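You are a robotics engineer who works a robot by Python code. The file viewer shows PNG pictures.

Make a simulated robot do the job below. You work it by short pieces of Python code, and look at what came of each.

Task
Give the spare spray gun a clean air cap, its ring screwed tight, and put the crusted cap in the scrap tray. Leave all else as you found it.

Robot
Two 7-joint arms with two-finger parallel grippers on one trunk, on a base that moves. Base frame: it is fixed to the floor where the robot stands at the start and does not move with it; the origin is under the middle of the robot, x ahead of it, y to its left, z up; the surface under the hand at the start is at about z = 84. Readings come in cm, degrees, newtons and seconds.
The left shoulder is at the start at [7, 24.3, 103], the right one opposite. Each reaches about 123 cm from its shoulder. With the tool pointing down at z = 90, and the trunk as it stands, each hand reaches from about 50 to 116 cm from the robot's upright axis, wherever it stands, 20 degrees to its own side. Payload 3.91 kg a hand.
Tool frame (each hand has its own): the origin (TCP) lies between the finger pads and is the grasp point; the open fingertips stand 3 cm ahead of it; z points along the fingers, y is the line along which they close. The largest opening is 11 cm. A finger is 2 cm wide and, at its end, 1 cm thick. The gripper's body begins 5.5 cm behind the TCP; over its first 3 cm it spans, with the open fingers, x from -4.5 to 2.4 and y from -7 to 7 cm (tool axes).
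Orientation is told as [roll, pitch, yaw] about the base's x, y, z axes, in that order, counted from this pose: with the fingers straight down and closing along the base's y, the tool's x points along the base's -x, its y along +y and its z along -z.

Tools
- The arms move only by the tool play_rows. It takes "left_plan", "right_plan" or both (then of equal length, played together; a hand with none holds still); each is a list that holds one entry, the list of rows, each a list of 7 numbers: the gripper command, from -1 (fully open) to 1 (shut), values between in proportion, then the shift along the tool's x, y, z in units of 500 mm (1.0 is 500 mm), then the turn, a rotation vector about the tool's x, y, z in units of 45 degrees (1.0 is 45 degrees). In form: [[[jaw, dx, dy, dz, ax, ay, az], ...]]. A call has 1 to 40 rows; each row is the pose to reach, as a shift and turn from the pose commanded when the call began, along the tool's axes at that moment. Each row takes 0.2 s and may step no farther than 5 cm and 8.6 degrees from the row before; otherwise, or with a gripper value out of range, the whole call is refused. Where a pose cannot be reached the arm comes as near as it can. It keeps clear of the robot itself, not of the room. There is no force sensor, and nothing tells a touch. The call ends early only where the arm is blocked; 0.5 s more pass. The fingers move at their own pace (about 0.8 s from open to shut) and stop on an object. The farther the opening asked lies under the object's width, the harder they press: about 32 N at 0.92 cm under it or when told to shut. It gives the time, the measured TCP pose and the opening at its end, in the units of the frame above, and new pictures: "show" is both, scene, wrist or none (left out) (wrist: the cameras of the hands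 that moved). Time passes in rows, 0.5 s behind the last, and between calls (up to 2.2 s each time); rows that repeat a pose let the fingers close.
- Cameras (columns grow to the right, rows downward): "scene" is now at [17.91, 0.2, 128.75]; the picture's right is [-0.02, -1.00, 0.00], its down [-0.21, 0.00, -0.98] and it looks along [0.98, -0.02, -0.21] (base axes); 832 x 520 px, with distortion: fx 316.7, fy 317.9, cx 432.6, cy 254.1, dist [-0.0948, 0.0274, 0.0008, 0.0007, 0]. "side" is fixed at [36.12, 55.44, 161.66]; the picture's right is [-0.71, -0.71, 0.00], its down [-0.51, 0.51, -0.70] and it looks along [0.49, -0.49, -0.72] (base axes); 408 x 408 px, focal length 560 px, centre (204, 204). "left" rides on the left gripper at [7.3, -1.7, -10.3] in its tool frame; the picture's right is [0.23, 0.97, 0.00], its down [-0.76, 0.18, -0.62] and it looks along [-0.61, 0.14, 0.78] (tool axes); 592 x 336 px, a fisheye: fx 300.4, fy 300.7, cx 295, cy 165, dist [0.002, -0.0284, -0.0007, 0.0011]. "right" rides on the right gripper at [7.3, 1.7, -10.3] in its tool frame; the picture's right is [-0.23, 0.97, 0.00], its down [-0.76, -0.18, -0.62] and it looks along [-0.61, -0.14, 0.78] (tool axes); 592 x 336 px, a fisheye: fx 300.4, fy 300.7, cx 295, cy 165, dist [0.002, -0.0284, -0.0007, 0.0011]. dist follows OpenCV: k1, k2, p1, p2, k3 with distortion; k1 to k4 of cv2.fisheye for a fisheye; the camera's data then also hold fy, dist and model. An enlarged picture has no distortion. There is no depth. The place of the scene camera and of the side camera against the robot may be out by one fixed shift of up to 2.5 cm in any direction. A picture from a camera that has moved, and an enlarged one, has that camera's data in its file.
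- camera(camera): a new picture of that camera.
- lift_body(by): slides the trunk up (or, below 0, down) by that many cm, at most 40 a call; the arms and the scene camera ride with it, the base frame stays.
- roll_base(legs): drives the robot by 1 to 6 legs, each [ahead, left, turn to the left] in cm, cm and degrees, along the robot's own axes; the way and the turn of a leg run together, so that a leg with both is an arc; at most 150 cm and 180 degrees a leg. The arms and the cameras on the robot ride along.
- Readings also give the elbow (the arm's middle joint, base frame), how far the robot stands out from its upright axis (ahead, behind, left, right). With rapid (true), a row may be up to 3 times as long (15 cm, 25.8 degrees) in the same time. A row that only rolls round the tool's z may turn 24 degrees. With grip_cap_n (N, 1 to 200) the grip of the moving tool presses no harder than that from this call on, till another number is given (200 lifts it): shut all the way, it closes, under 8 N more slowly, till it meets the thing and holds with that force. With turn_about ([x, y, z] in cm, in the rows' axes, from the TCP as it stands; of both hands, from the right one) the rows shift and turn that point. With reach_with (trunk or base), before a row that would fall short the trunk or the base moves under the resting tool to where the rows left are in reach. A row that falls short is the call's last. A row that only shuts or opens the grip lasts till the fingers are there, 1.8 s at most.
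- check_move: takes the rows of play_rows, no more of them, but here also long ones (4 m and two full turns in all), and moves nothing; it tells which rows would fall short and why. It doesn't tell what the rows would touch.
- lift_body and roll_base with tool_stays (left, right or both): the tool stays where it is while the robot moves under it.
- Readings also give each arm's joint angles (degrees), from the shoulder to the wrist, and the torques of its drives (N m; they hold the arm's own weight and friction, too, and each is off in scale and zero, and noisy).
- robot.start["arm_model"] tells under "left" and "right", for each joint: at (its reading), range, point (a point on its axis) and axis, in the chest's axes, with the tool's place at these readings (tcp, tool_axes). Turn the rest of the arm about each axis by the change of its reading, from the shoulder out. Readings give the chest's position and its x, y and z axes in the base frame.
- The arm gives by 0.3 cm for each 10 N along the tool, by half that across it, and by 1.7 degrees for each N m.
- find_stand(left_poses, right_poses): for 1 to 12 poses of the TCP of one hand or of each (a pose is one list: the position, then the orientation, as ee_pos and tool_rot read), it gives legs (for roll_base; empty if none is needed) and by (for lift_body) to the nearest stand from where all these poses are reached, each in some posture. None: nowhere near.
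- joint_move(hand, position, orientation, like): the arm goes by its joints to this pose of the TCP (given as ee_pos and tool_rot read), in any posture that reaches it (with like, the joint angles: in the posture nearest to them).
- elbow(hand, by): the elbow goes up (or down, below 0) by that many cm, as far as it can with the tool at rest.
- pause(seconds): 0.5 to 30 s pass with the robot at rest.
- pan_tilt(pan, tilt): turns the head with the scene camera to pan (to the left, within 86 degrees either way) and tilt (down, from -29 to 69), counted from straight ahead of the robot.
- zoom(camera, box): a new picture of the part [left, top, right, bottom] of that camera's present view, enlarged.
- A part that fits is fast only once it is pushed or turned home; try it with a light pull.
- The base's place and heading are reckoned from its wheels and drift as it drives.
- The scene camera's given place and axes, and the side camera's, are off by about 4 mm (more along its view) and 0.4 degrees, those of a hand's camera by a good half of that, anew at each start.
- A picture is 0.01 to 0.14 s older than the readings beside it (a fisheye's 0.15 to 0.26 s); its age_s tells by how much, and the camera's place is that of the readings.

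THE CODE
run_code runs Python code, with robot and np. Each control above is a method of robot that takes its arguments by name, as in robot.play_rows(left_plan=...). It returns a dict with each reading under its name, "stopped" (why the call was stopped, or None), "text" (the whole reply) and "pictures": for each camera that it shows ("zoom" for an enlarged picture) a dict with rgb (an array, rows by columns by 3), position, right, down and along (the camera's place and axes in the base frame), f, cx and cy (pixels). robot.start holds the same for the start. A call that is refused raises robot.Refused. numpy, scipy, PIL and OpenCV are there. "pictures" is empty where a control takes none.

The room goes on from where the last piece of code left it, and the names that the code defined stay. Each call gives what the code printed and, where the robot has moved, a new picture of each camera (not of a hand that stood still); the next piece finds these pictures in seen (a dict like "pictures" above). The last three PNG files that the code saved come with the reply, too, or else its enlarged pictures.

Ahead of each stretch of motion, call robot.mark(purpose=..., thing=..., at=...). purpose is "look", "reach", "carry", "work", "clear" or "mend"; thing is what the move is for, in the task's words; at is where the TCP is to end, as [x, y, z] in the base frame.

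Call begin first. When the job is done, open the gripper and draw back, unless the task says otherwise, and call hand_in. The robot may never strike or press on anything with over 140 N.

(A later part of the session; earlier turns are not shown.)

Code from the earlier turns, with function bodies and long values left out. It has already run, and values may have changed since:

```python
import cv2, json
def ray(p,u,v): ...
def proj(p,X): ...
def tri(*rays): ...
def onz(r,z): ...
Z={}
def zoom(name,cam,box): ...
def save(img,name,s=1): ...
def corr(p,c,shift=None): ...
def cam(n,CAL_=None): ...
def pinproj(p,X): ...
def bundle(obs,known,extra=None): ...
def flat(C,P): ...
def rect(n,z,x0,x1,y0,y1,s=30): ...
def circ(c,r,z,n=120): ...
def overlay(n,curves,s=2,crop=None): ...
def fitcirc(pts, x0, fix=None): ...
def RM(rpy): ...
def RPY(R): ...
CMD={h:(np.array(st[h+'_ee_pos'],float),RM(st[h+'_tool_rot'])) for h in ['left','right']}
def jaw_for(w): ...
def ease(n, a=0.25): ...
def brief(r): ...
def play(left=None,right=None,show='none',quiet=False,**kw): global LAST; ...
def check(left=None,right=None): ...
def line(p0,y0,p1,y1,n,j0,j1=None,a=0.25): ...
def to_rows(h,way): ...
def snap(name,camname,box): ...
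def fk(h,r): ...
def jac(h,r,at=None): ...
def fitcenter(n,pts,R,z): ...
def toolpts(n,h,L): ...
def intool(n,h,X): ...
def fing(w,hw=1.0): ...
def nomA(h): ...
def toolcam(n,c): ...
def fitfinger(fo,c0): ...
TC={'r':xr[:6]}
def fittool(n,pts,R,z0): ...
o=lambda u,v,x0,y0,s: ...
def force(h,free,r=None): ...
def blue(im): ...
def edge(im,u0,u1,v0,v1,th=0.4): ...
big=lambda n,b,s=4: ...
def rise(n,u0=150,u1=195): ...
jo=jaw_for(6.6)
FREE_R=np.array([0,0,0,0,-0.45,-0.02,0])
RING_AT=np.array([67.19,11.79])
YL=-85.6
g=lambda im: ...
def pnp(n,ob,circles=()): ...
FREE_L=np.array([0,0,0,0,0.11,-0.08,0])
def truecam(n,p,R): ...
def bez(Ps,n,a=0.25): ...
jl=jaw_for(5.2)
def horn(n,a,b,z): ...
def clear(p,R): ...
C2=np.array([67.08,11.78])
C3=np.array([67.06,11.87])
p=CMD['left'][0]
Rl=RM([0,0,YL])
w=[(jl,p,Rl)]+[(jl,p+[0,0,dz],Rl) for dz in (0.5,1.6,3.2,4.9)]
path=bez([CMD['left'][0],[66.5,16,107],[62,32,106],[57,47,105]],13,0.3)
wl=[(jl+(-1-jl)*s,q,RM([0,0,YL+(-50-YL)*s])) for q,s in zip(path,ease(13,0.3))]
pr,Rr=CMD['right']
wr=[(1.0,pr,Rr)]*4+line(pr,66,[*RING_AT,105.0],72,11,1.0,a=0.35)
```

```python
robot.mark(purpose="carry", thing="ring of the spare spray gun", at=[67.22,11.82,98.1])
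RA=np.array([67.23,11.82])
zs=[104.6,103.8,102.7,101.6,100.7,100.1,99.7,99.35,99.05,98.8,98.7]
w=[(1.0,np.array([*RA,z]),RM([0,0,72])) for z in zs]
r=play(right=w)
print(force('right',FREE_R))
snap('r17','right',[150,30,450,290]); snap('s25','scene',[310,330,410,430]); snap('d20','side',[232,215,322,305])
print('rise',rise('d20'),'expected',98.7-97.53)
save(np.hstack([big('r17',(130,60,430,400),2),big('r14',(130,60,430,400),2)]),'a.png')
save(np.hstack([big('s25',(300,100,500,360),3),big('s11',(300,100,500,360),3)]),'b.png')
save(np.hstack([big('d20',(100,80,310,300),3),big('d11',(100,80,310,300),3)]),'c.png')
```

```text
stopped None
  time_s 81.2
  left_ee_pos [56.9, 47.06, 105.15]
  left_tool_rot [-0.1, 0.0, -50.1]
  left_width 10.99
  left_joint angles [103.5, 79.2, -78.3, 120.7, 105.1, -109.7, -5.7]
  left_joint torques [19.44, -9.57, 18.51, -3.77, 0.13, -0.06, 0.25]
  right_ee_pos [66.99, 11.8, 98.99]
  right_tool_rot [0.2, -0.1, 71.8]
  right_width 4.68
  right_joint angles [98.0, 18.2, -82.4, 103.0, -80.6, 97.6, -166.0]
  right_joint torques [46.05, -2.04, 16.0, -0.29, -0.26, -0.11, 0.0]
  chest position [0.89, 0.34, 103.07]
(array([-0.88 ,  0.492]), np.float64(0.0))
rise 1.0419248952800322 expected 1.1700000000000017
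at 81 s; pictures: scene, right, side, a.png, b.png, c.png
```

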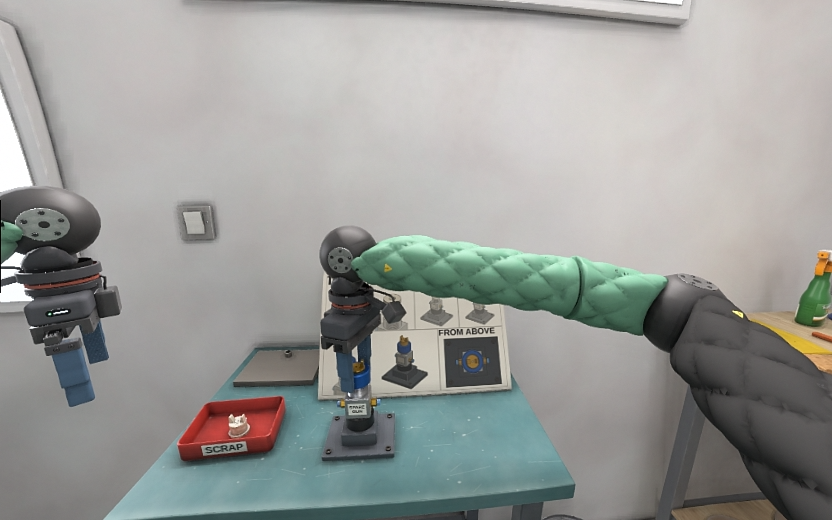

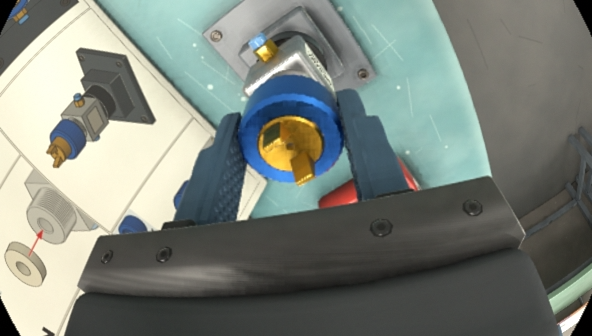

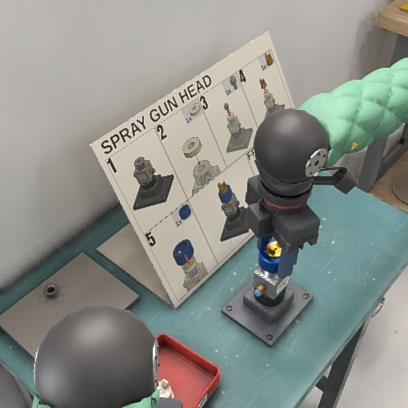

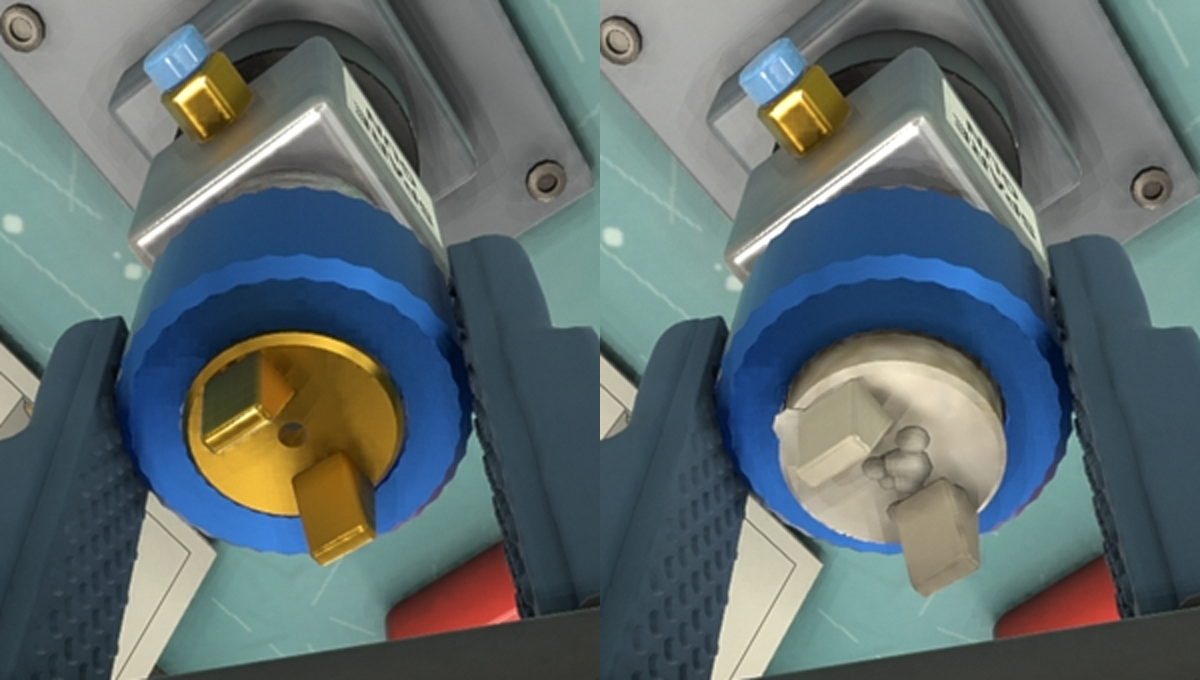

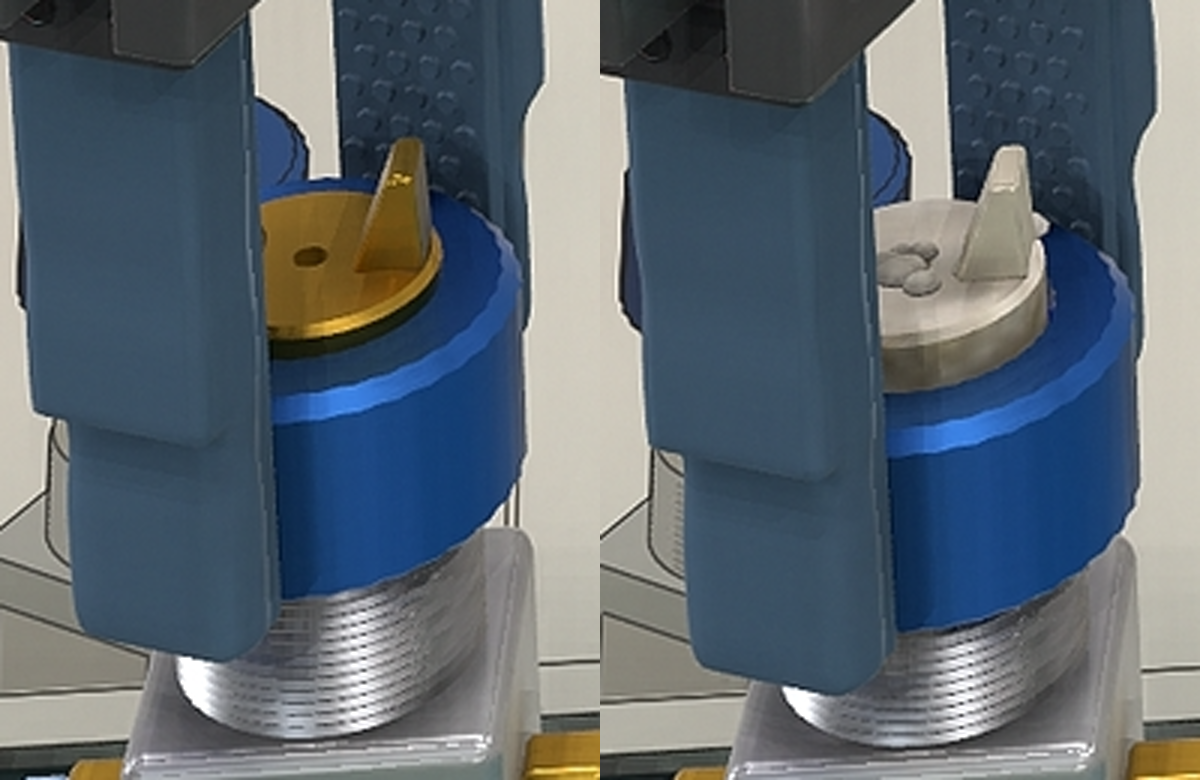

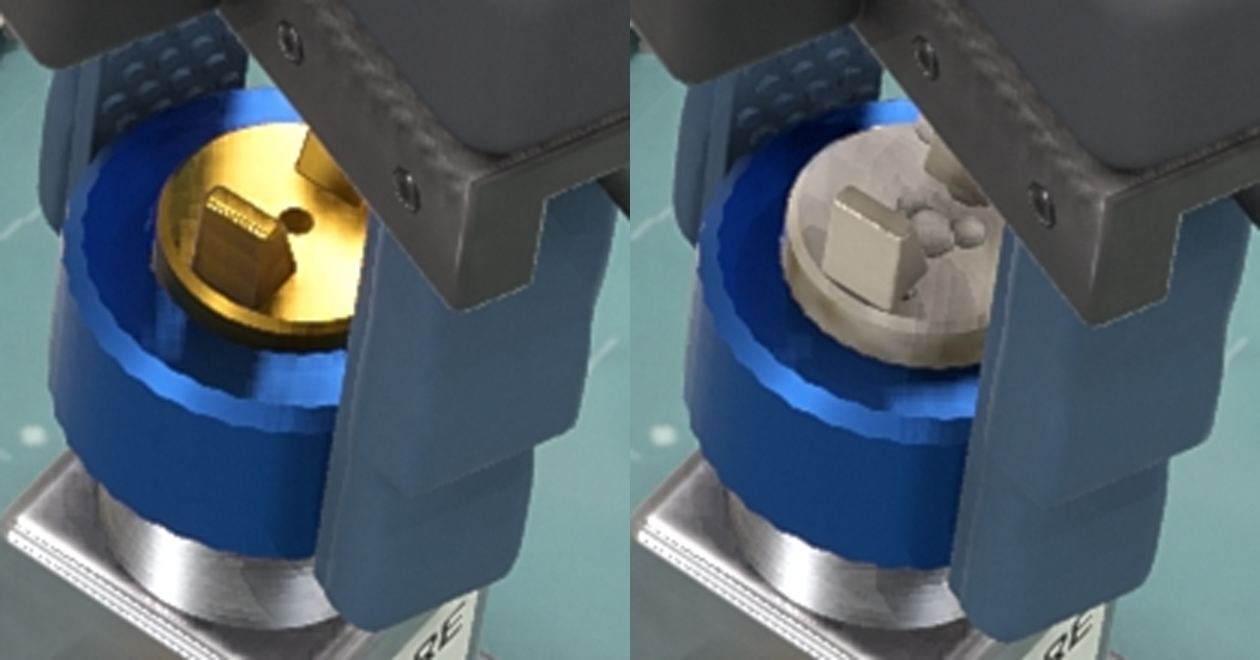

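```python
robot.mark(purpose="work", thing="ring of the spare spray gun", at=[67.2,11.79,97.9])
gx=np.array([67.20,11.79])
w=line(CMD['right'][0],72,[*gx,97.8],72,3,1.0,a=0.3)
r=play(right=w,quiet=True); print(r['right_ee_pos'],r['right_joint torques'],force('right',FREE_R))
snap('d21','side',[232,215,322,305]); print('rise at touch',rise('d21'))
if rise('d21')<0.65 and not r['stopped']:
    w=line([*gx,97.8],72,[*gx,97.66],-250,21,1.0,a=0.18)
    r=play(right=w)
    print(force('right',FREE_R))
    snap('r18','right',[150,30,450,290]); snap('s26','scene',[310,330,410,430]); snap('d22','side',[232,215,322,305])
    print('rise',rise('d22'))
```

```text
[66.94, 11.81, 98.15] [42.38, -1.76, 16.05, -1.02, -0.01, 0.1, -0.45] (array([-2.148, -0.42 ]), np.float64(-0.45))
rise at touch 0.4688314463818533
  stopped None
  time_s 86.7
  left_ee_pos [56.9, 47.03, 105.17]
  left_tool_rot [-0.1, 0.0, -50.1]
  left_width 10.99
  left_joint angles [103.6, 79.1, -78.2, 120.6, 105.2, -109.8, -5.7]
  left_joint torques [19.81, -9.74, 18.73, -3.76, 0.1, -0.02, 0.19]
  right_ee_pos [66.97, 11.88, 98.09]
  right_tool_rot [0.0, 0.0, 110.0]
  right_width 4.69
  right_joint angles [119.8, 16.2, -108.2, 103.1, -63.8, 75.6, 148.9]
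  right_joint torques [40.49, -1.18, 12.37, -4.16, 0.6, -0.19, -0.13]
  chest position [0.95, 0.42, 102.83]
(array([-4.914,  1.781]), np.float64(-0.13))
rise 0.3315826014294682
at 87 s; pictures: scene, right, side, 150_zoom.png, 151_zoom.png, 152_zoom.png
```

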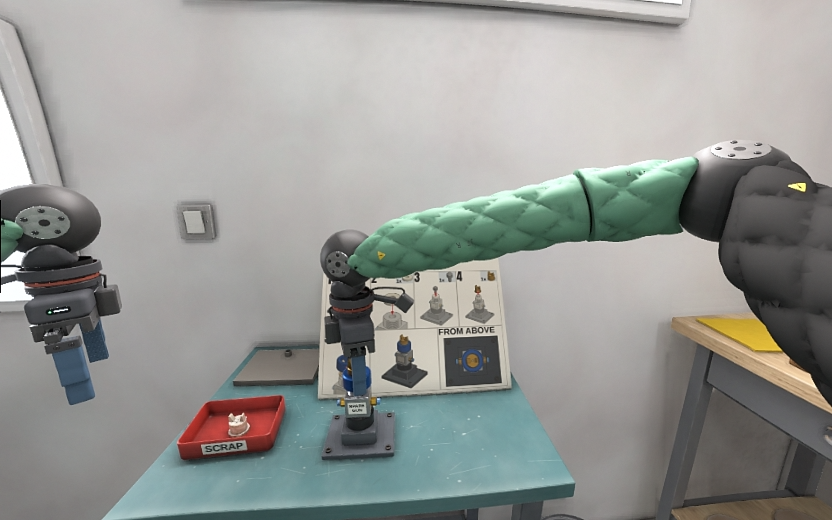

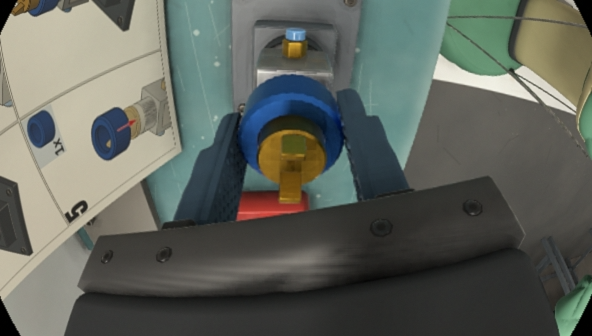

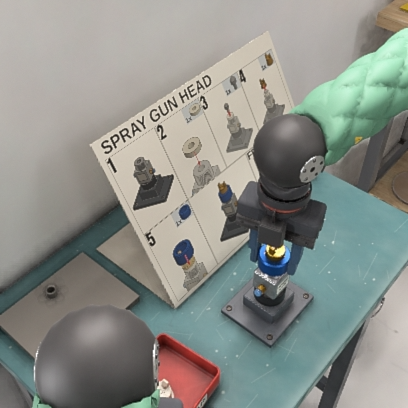

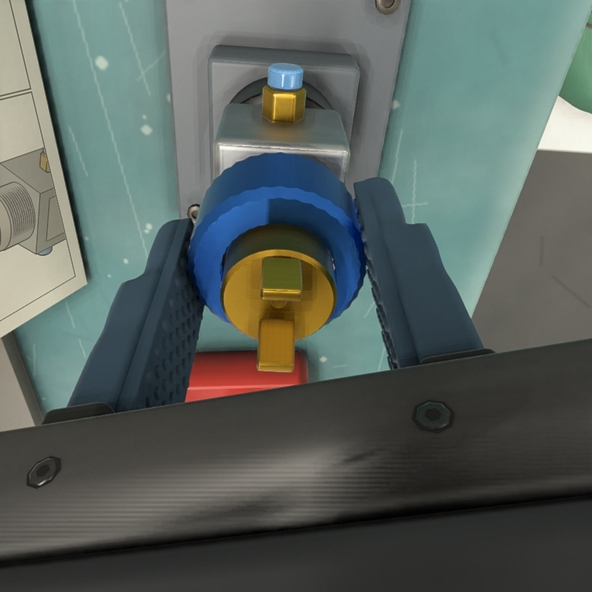

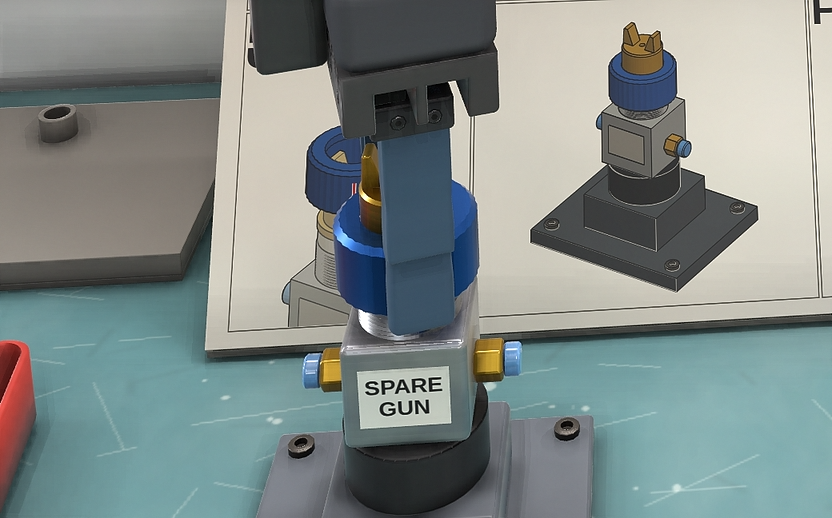

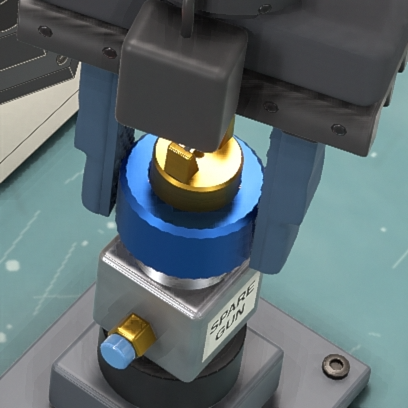

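```python
robot.mark(purpose="work", thing="ring of the spare spray gun", at=[67.2,11.79,97.8])
def stroke(y_from,y_back,y_to,z0,z1,nb,nt):
    p,R=CMD['right']
    w=[(jo,p,R)]+line(p,y_from,[*gx,z0],y_back,nb,jo,a=0.15)
    w+=[(1.0,w[-1][1],w[-1][2])]
    r=play(right=w,quiet=True); print(r['right_ee_pos'],r['right_width'],force('right',FREE_R))
    if r['stopped'] or not 4.4<r['right_width']<4.9: return None
    snap('rg','right',[150,30,450,290])
    w=line([*gx,z0],y_back,[*gx,z1],y_to,nt,1.0,a=0.15)
    r=play(right=w); print(force('right',FREE_R)); return r
stroke(-250,72,-250,97.85,97.66,17,20)
snap('r19','right',[150,30,450,290]); snap('d23','side',[232,215,322,305])
print('rise',rise('d23'))
```

```text
[67.15, 11.72, 98.04] 4.69 (array([-1.105, -0.64 ]), np.float64(-0.33))
  stopped None
  time_s 96.2
  left_ee_pos [56.9, 47.06, 105.14]
  left_tool_rot [-0.1, 0.0, -50.1]
  left_width 10.99
  left_joint angles [103.5, 79.2, -78.3, 120.7, 105.1, -109.7, -5.7]
  left_joint torques [20.25, -10.71, 18.68, -3.47, 0.13, -0.12, 0.27]
  right_ee_pos [67.08, 11.66, 97.88]
  right_tool_rot [0.0, 0.2, 109.8]
  right_width 4.69
  right_joint angles [119.1, 16.4, -107.6, 103.2, -64.7, 76.1, 149.6]
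  right_joint torques [42.04, -1.11, 16.41, -4.2, 0.2, 0.09, -0.25]
  chest position [0.93, 0.41, 102.99]
(array([-3.232,  0.071]), np.float64(-0.25))
rise 0.18961553067202333
at 96 s; pictures: scene, side, 155_zoom.png, 157_zoom.png, 158_zoom.png
```

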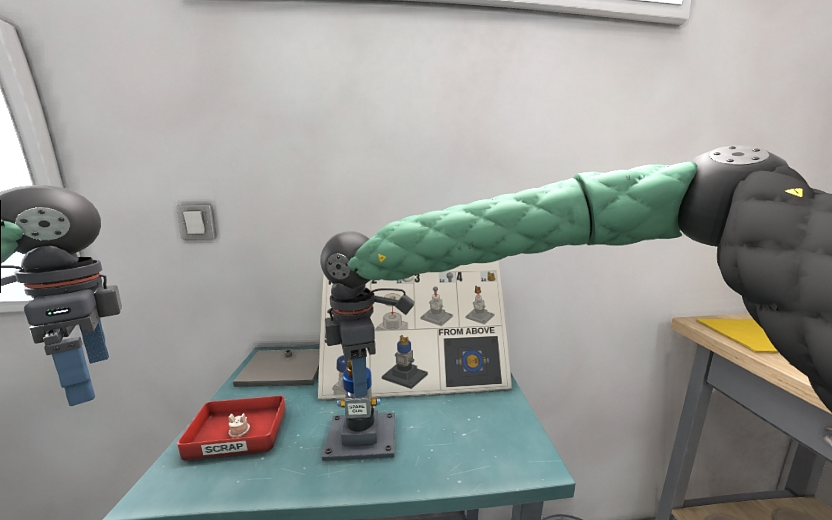

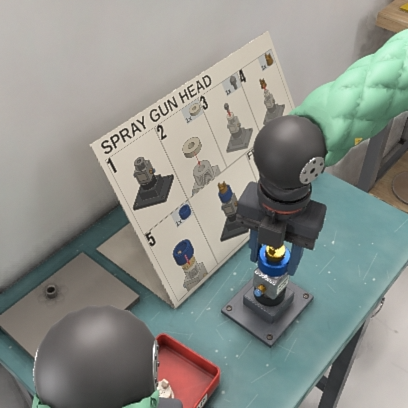

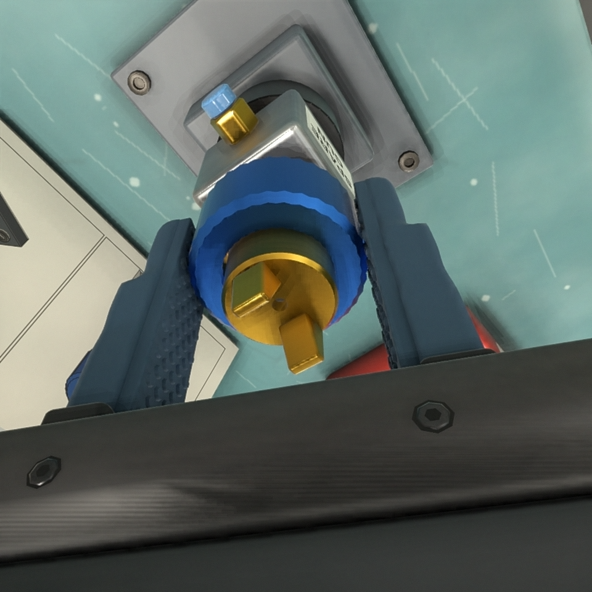

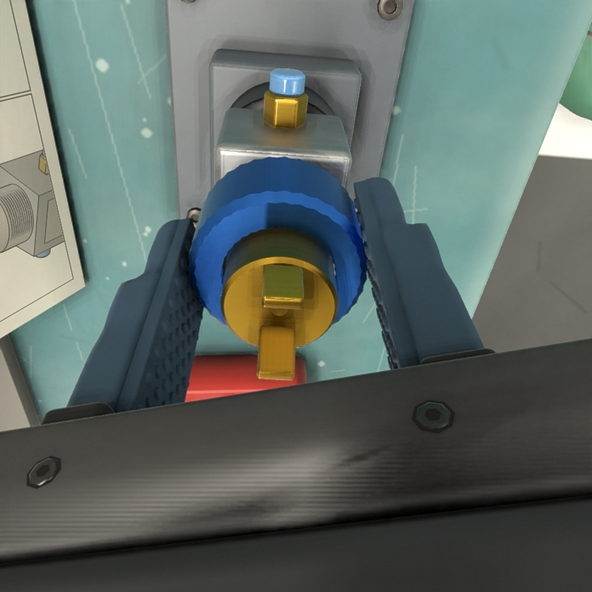

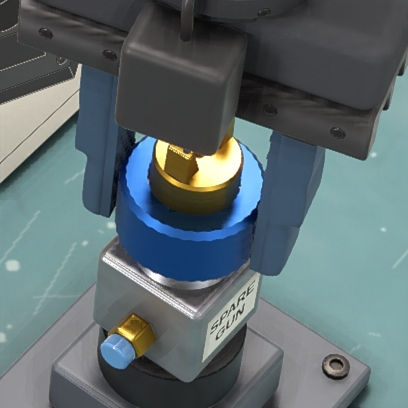

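```python
robot.mark(purpose="work", thing="ring of the spare spray gun", at=[67.2,11.79,97.7])
stroke(-250,72,-250,97.72,97.54,17,20)
snap('r20','right',[150,30,450,290]); snap('d24','side',[232,215,322,305])
print('rise',rise('d24'))
```

```text
[67.04, 11.74, 97.96] 4.63 (array([-1.093, -1.166]), np.float64(-0.07))
  stopped None
  time_s 106.1
  left_ee_pos [56.9, 47.06, 105.15]
  left_tool_rot [-0.1, 0.0, -50.1]
  left_width 10.99
  left_joint angles [103.5, 79.2, -78.3, 120.7, 105.1, -109.7, -5.7]
  left_joint torques [20.23, -10.33, 18.89, -3.42, 0.15, -0.12, 0.26]
  right_ee_pos [67.14, 11.7, 97.73]
  right_tool_rot [-0.1, 0.0, 109.4]
  right_width 4.63
  right_joint angles [118.9, 16.5, -107.4, 103.4, -65.0, 76.0, 150.2]
  right_joint torques [42.48, -0.79, 15.78, -4.65, 0.4, 0.2, -0.42]
  chest position [0.93, 0.33, 102.91]
(array([-4.293, -0.282]), np.float64(-0.42))
rise 0.050939411140785616
at 106 s; pictures: scene, side, 161_zoom.png, 163_zoom.png, 164_zoom.png
```

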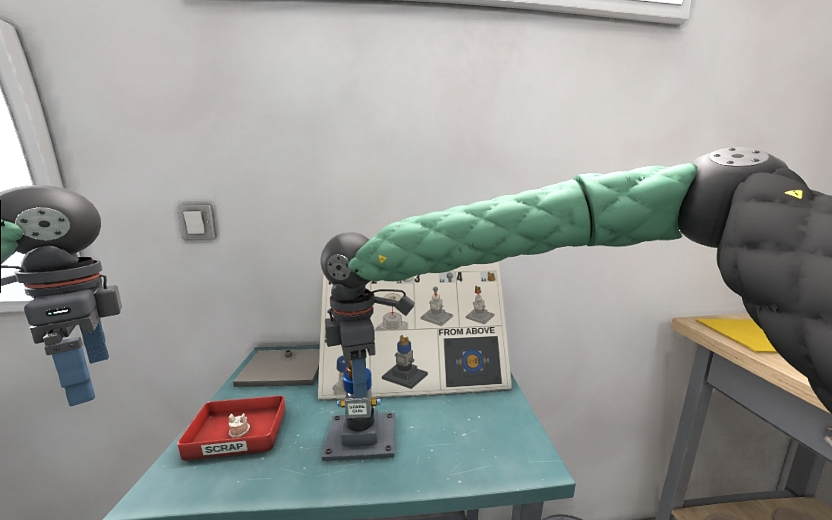

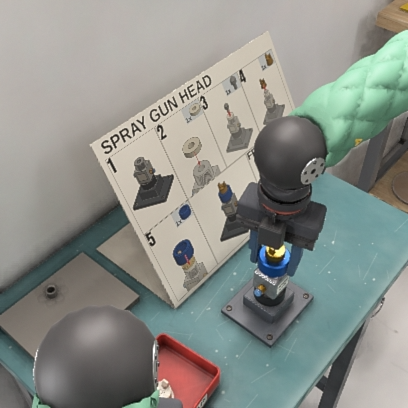

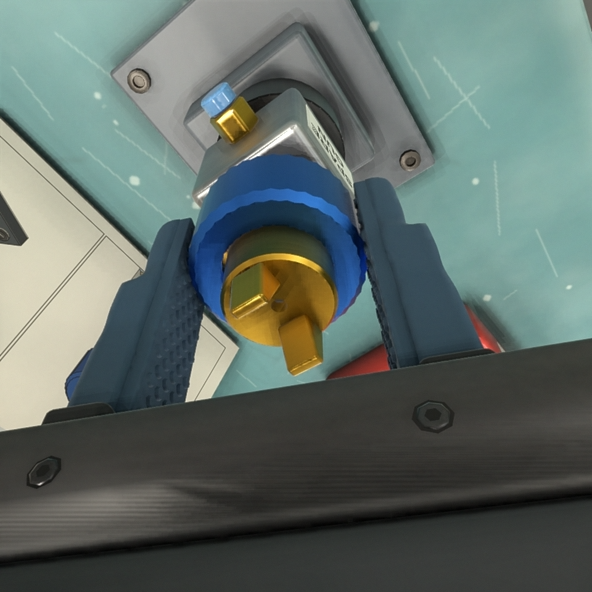

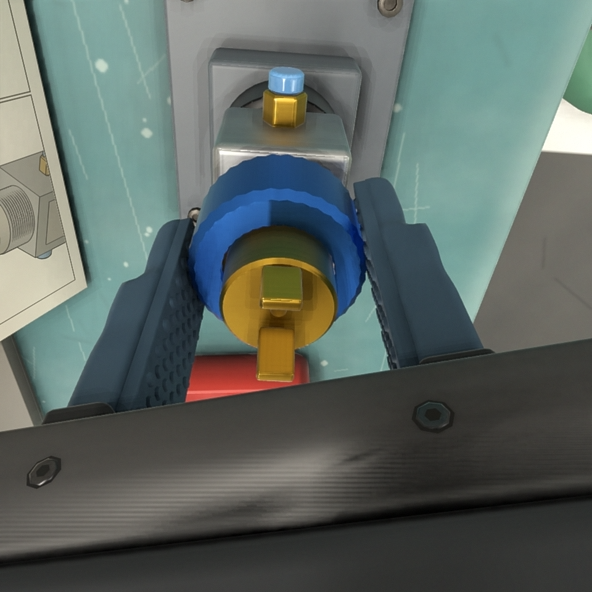

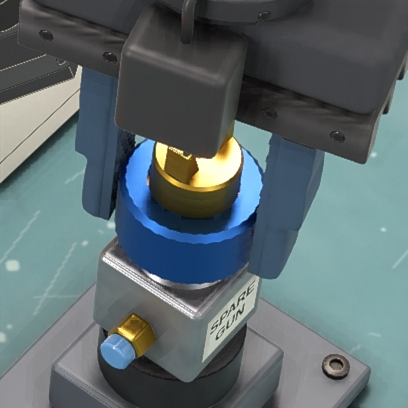

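```python
robot.mark(purpose="work", thing="ring of the spare spray gun", at=[67.2,11.79,97.7])
stroke(-250,-75,-190,97.6,97.54,10,10)
snap('r21','right',[150,30,450,290]); snap('d25','side',[232,215,322,305])
print('rise',rise('d25'))
save(np.hstack([big('rg',(180,140,380,390),4),big('r21',(180,140,380,390),4)]),'a.png')
save(Z['d25']['rgb'],'b.png')
```

```text
[67.13, 11.73, 97.73] 4.63 (array([-4.602, -0.1  ]), np.float64(-0.23))
  stopped None
  time_s 112.4
  left_ee_pos [56.88, 47.08, 105.15]
  left_tool_rot [-0.1, 0.0, -50.1]
  left_width 10.99
  left_joint angles [103.5, 79.1, -78.3, 120.7, 105.1, -109.7, -5.6]
  left_joint torques [20.36, -10.15, 18.63, -3.63, 0.12, -0.1, 0.29]
  right_ee_pos [67.09, 11.75, 97.68]
  right_tool_rot [0.0, -0.1, 170.5]
  right_width 4.63
  right_joint angles [112.5, 18.0, -100.1, 103.3, -70.2, 82.3, 91.7]
  right_joint torques [40.98, 1.32, 13.21, -5.06, -0.41, 0.99, 0.46]
  chest position [0.87, 0.51, 102.85]
(array([-0.848, -4.74 ]), np.float64(0.46))
Traceback (most recent call last):
  File "code50", line 5, in <module>
    print('rise',rise('d25'))
                 ~~~~^^^^^^^
  File "code25", line 3, in rise
    e=edge(Z[n]['rgb'],u0,u1,200,295); return (edge(Z['d3']['rgb'],u0,u1,240,295)-e).mean()/18.68
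  File "code23", line 8, in edge
    i=idx[-1]; out.append(v0+i+(col[i]-th)/(col[i]-col[i+1]+1e-9))
      ~~~^^^^
IndexError: index -1 is out of bounds for axis 0 with size 0
at 112 s; pictures: scene, right, side, 167_zoom.png, 169_zoom.png, 170_zoom.png
```

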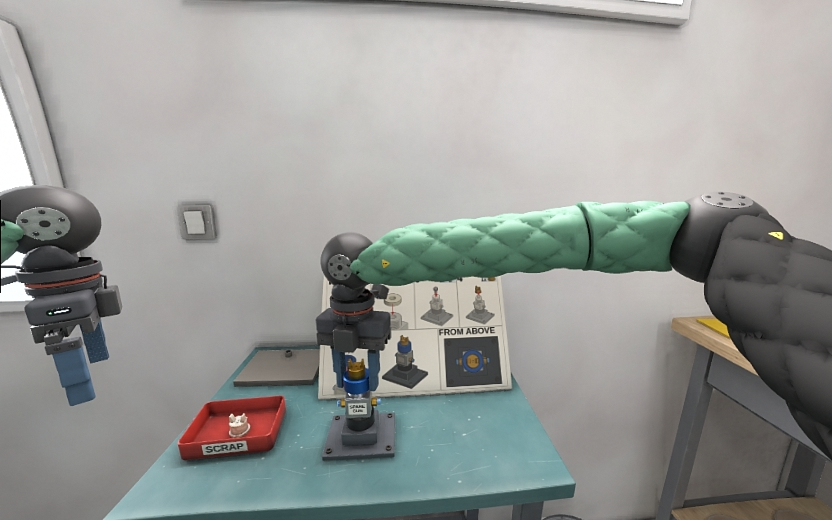

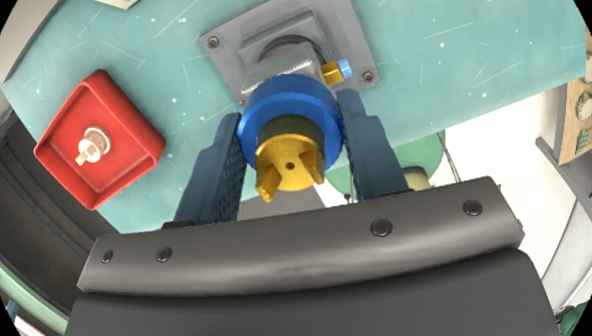

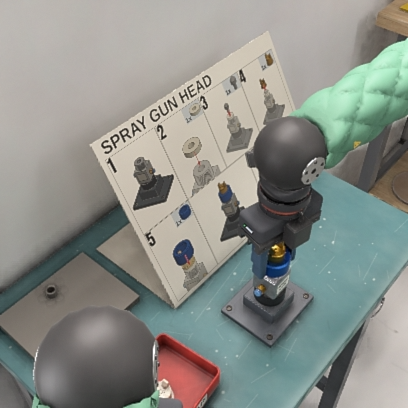

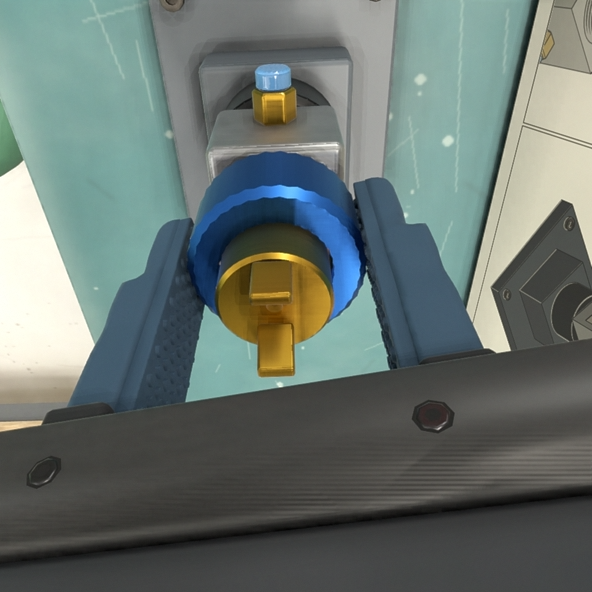

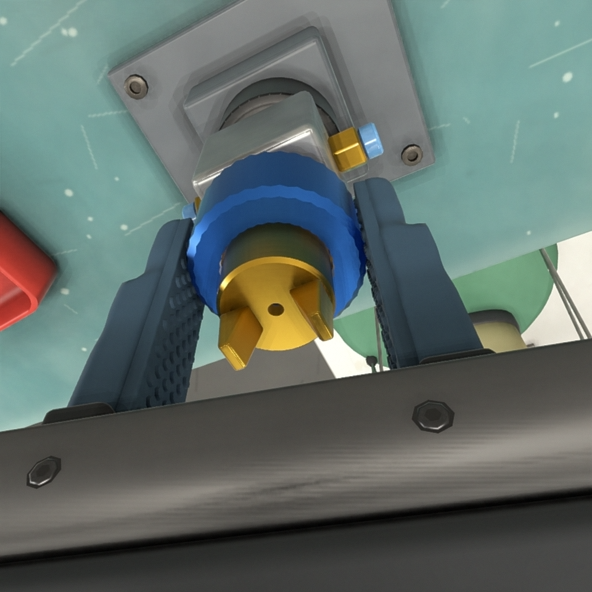

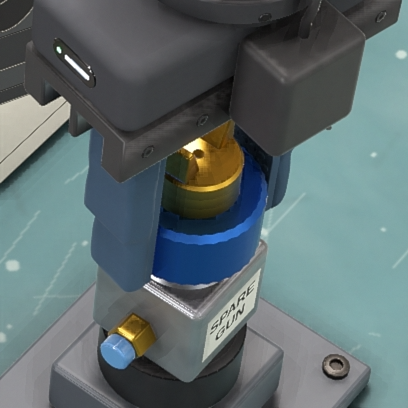

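```python
print('rise',rise('d25',175,225), rise('d24',175,225))
def knurl(n):
    # unwrap the ring's top chamfer in the tool frame
    c=toolcam(n,TC['r']); th=np.radians(np.linspace(-70,70,700)); rr=np.linspace(2.5,1.9,120)
    T,Rr=np.meshgrid(th,rr)
    X=np.stack([0.0+Rr.ravel()*np.cos(T.ravel()),Rr.ravel()*np.sin(T.ravel()),np.full(T.size,0.75)],1)
    uv=pinproj(c,X).astype(np.float32)
    return cv2.remap(Z[n]['rgb'],uv[:,0].reshape(T.shape),uv[:,1].reshape(T.shape),cv2.INTER_CUBIC)
save(g(np.vstack([knurl('rg'),knurl('r21')])),'a.png',2)
save(g(np.hstack([big('rg',(180,140,380,390),4),big('r21',(180,140,380,390),4)])),'b.png')
```

```text
rise 0.004921786585415453 0.048180901027524266
at 112 s; pictures: a.png, b.png
```

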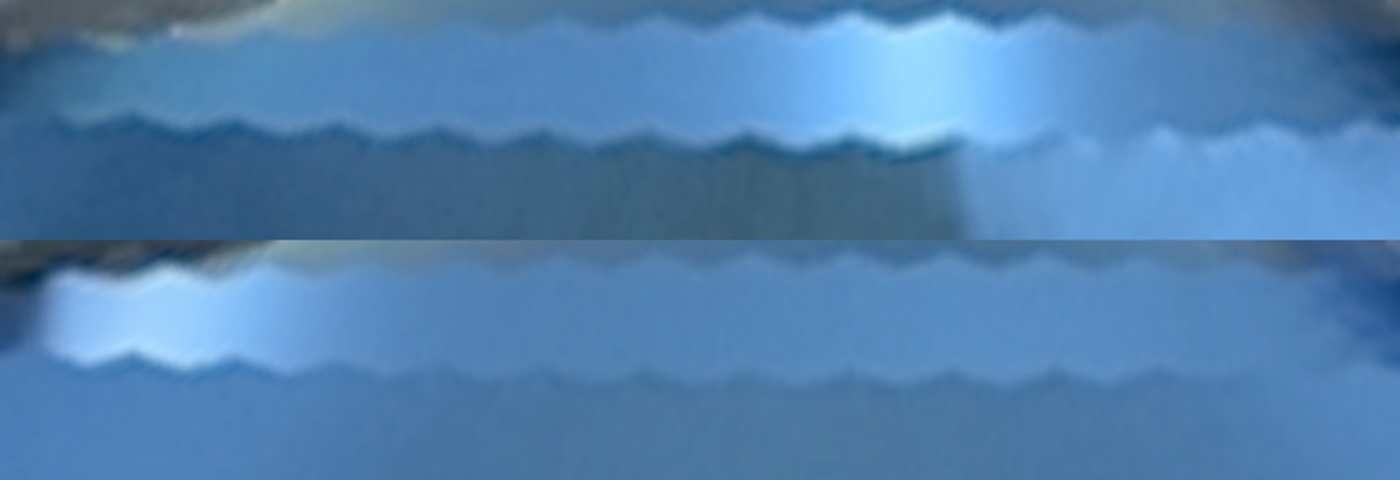

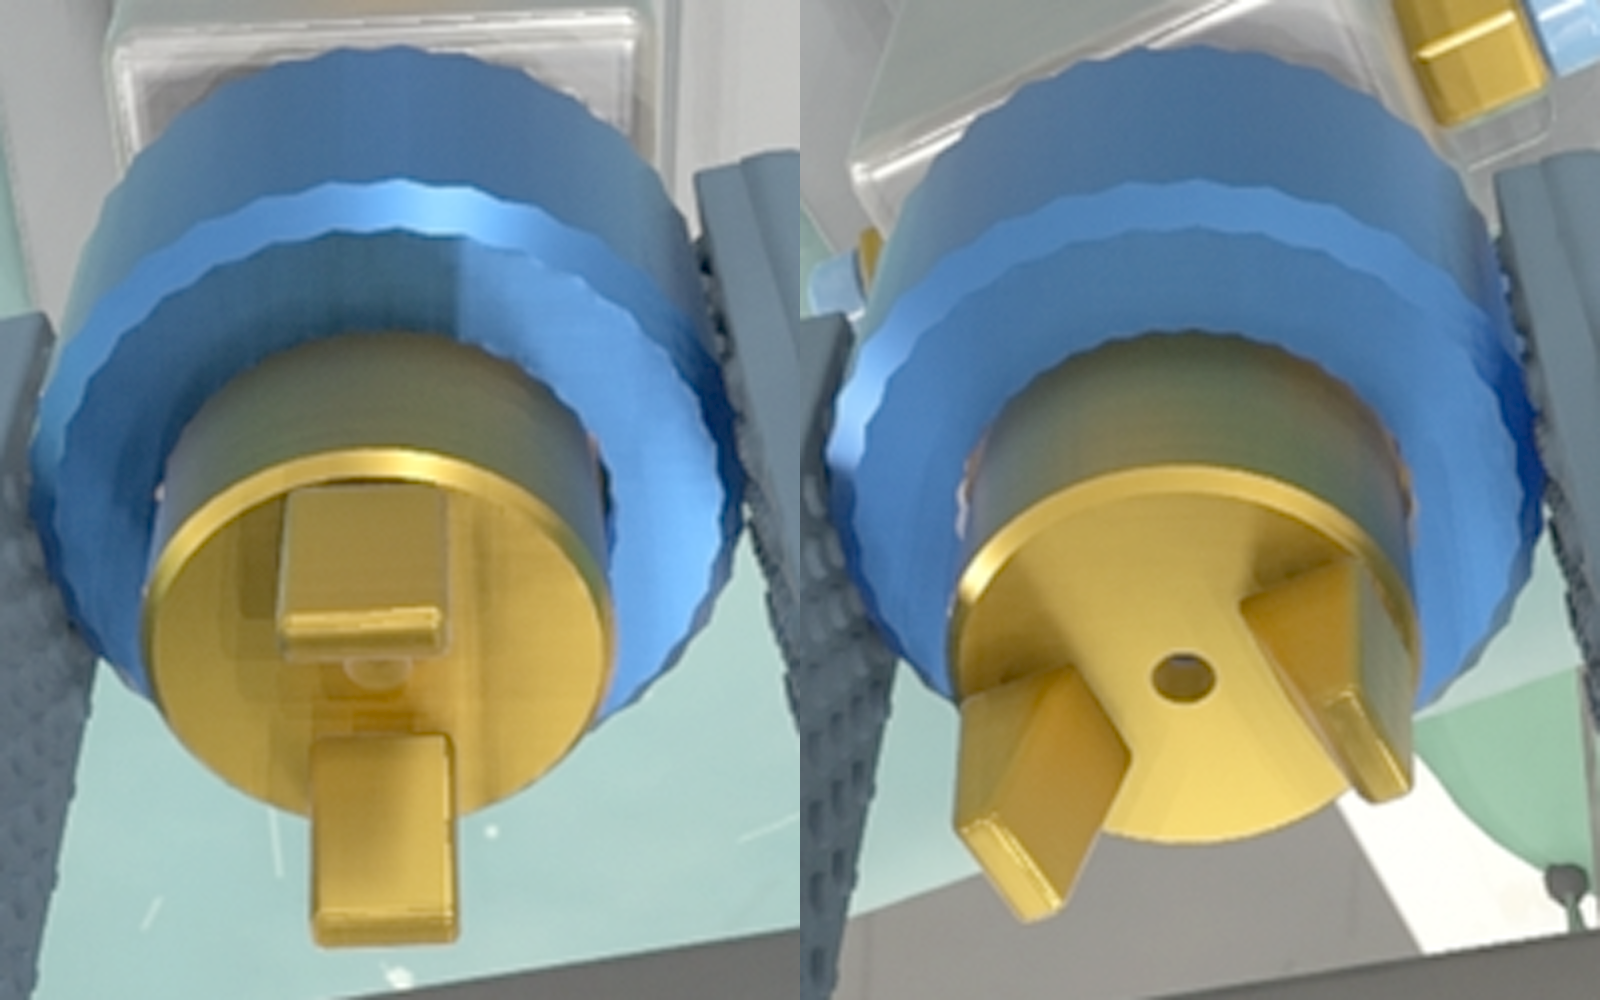

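```python
robot.mark(purpose="work", thing="ring of the spare spray gun", at=[67.2,11.79,97.7])
w=line([*gx,97.54],-190,[*gx,97.54],-197,3,1.0,a=0.3)
r=play(right=w); print(force('right',FREE_R))
snap('r22','right',[150,30,450,290]); snap('d26','side',[232,215,322,305]); snap('s27','scene',[310,330,410,430])
print('rise',rise('d26',180,225))
save(g(np.vstack([knurl('r21'),knurl('r22')])),'a.png',2)
save(g(np.hstack([big('r21',(160,120,400,390),3),big('r22',(160,120,400,390),3)])),'b.png')
save(Z['s27']['rgb'],'c.png')
```

```text
stopped None
  time_s 113.2
  left_ee_pos [56.9, 47.05, 105.16]
  left_tool_rot [-0.1, 0.0, -50.1]
  left_width 10.99
  left_joint angles [103.5, 79.1, -78.3, 120.7, 105.1, -109.8, -5.6]
  left_joint torques [20.09, -9.07, 18.57, -3.82, 0.09, -0.06, 0.24]
  right_ee_pos [67.08, 11.77, 97.65]
  right_tool_rot [-0.1, -0.2, 164.3]
  right_width 4.65
  right_joint angles [112.9, 17.9, -100.6, 103.3, -69.7, 81.8, 97.7]
  right_joint torques [44.16, 2.97, 12.96, -5.56, -0.01, 1.05, 0.49]
  chest position [0.88, 0.5, 102.85]
(array([-2.808, -4.752]), np.float64(0.49))
rise 0.0032978826475042414
at 113 s; pictures: scene, right, side, a.png, b.png, c.png
```

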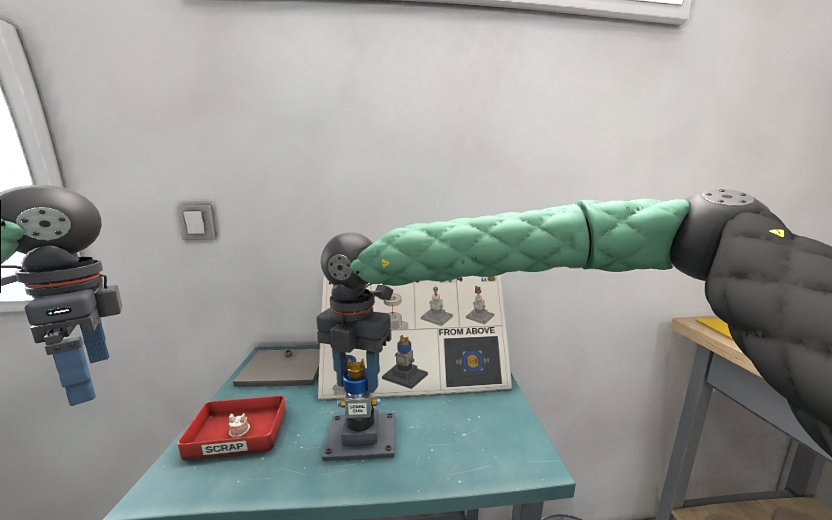

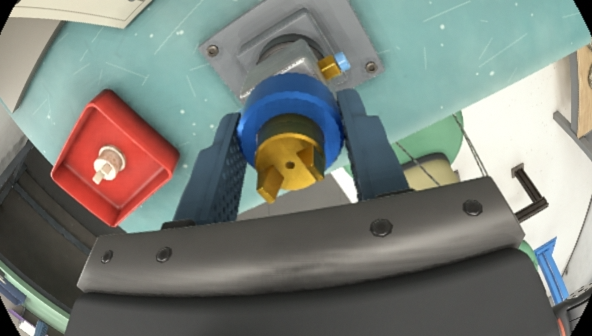

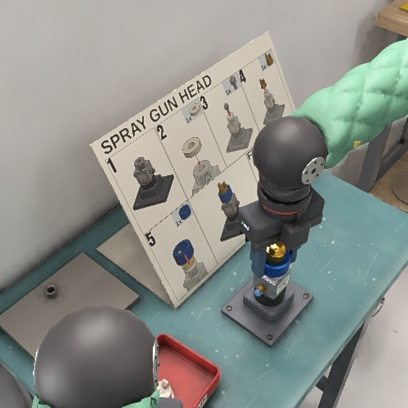

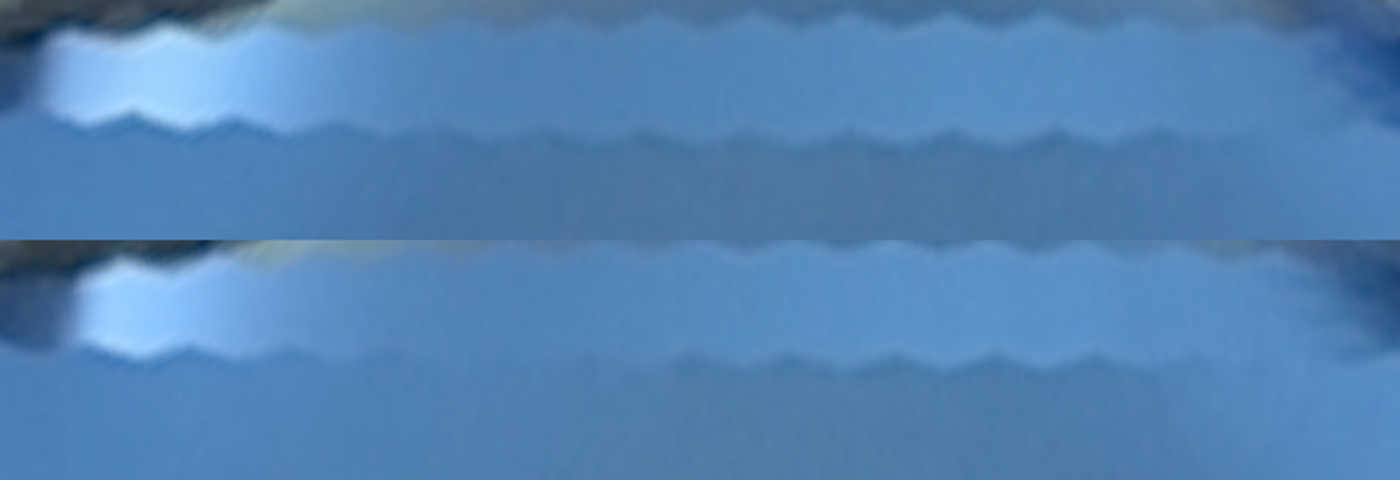

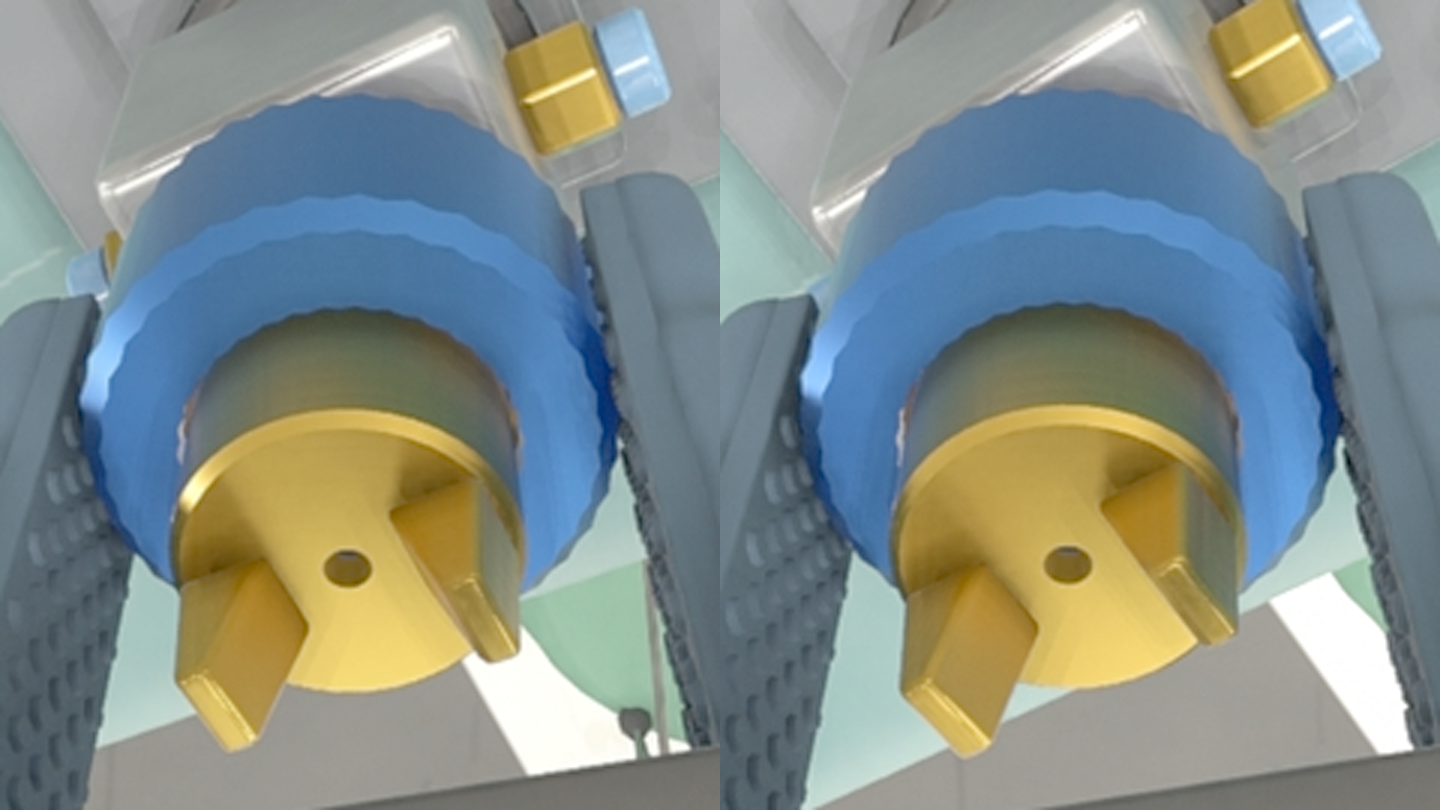

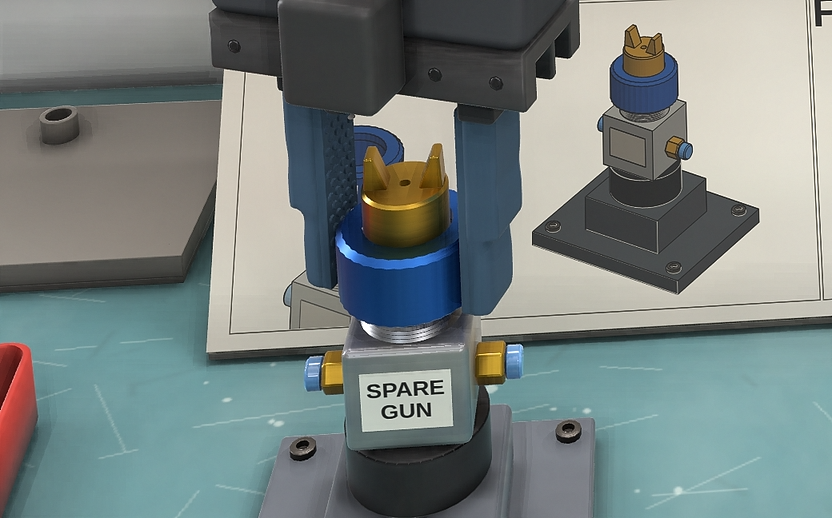

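```python
robot.mark(purpose="clear", thing="ring of the spare spray gun", at=[63,-3,111])
p,R=CMD['right']
path=bez([p,[67.2,11.79,109],[66,8,111],[63,-3,111]],11,0.3)
j1=jaw_for(7.5)
w=[(j1,p,R)]+[(j1+(-1-j1)*min(1,s*2),q,R) for q,s in zip(path,ease(11,0.3))]
r=play(right=w)
snap('s28','scene',[320,350,400,430]); snap('d27','side',[242,230,310,298]); snap('d28','side',[232,215,322,305]); snap('s29','scene',[160,330,420,480])
print('rise',rise('d28',150,220))
save(np.hstack([big('d27',(70,20,320,330),3),big('d2',(70,20,320,330),3)]),'a.png')
save(np.hstack([big('s28',(260,30,560,380),2),big('s2',(260,30,560,380),2)]),'b.png')
save(Z['s29']['rgb'],'c.png')
```

```text
stopped None
  time_s 116.3
  left_ee_pos [56.9, 47.07, 105.14]
  left_tool_rot [-0.1, 0.0, -50.1]
  left_width 10.99
  left_joint angles [103.5, 79.2, -78.3, 120.5, 105.1, -109.7, -5.9]
  left_joint torques [19.84, -10.5, 18.79, -3.74, 0.13, -0.11, 0.27]
  right_ee_pos [62.94, -3.07, 111.17]
  right_tool_rot [-0.1, 0.0, 162.7]
  right_width 10.96
  right_joint angles [121.7, 33.7, -95.7, 111.4, -61.6, 91.5, 94.0]
  right_joint torques [38.55, -6.4, 14.42, -9.04, -0.43, -0.11, -0.22]
  chest position [0.75, 0.3, 102.93]
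rise 0.0021266895029489626
at 116 s; pictures: scene, right, side, a.png, b.png, c.png
```

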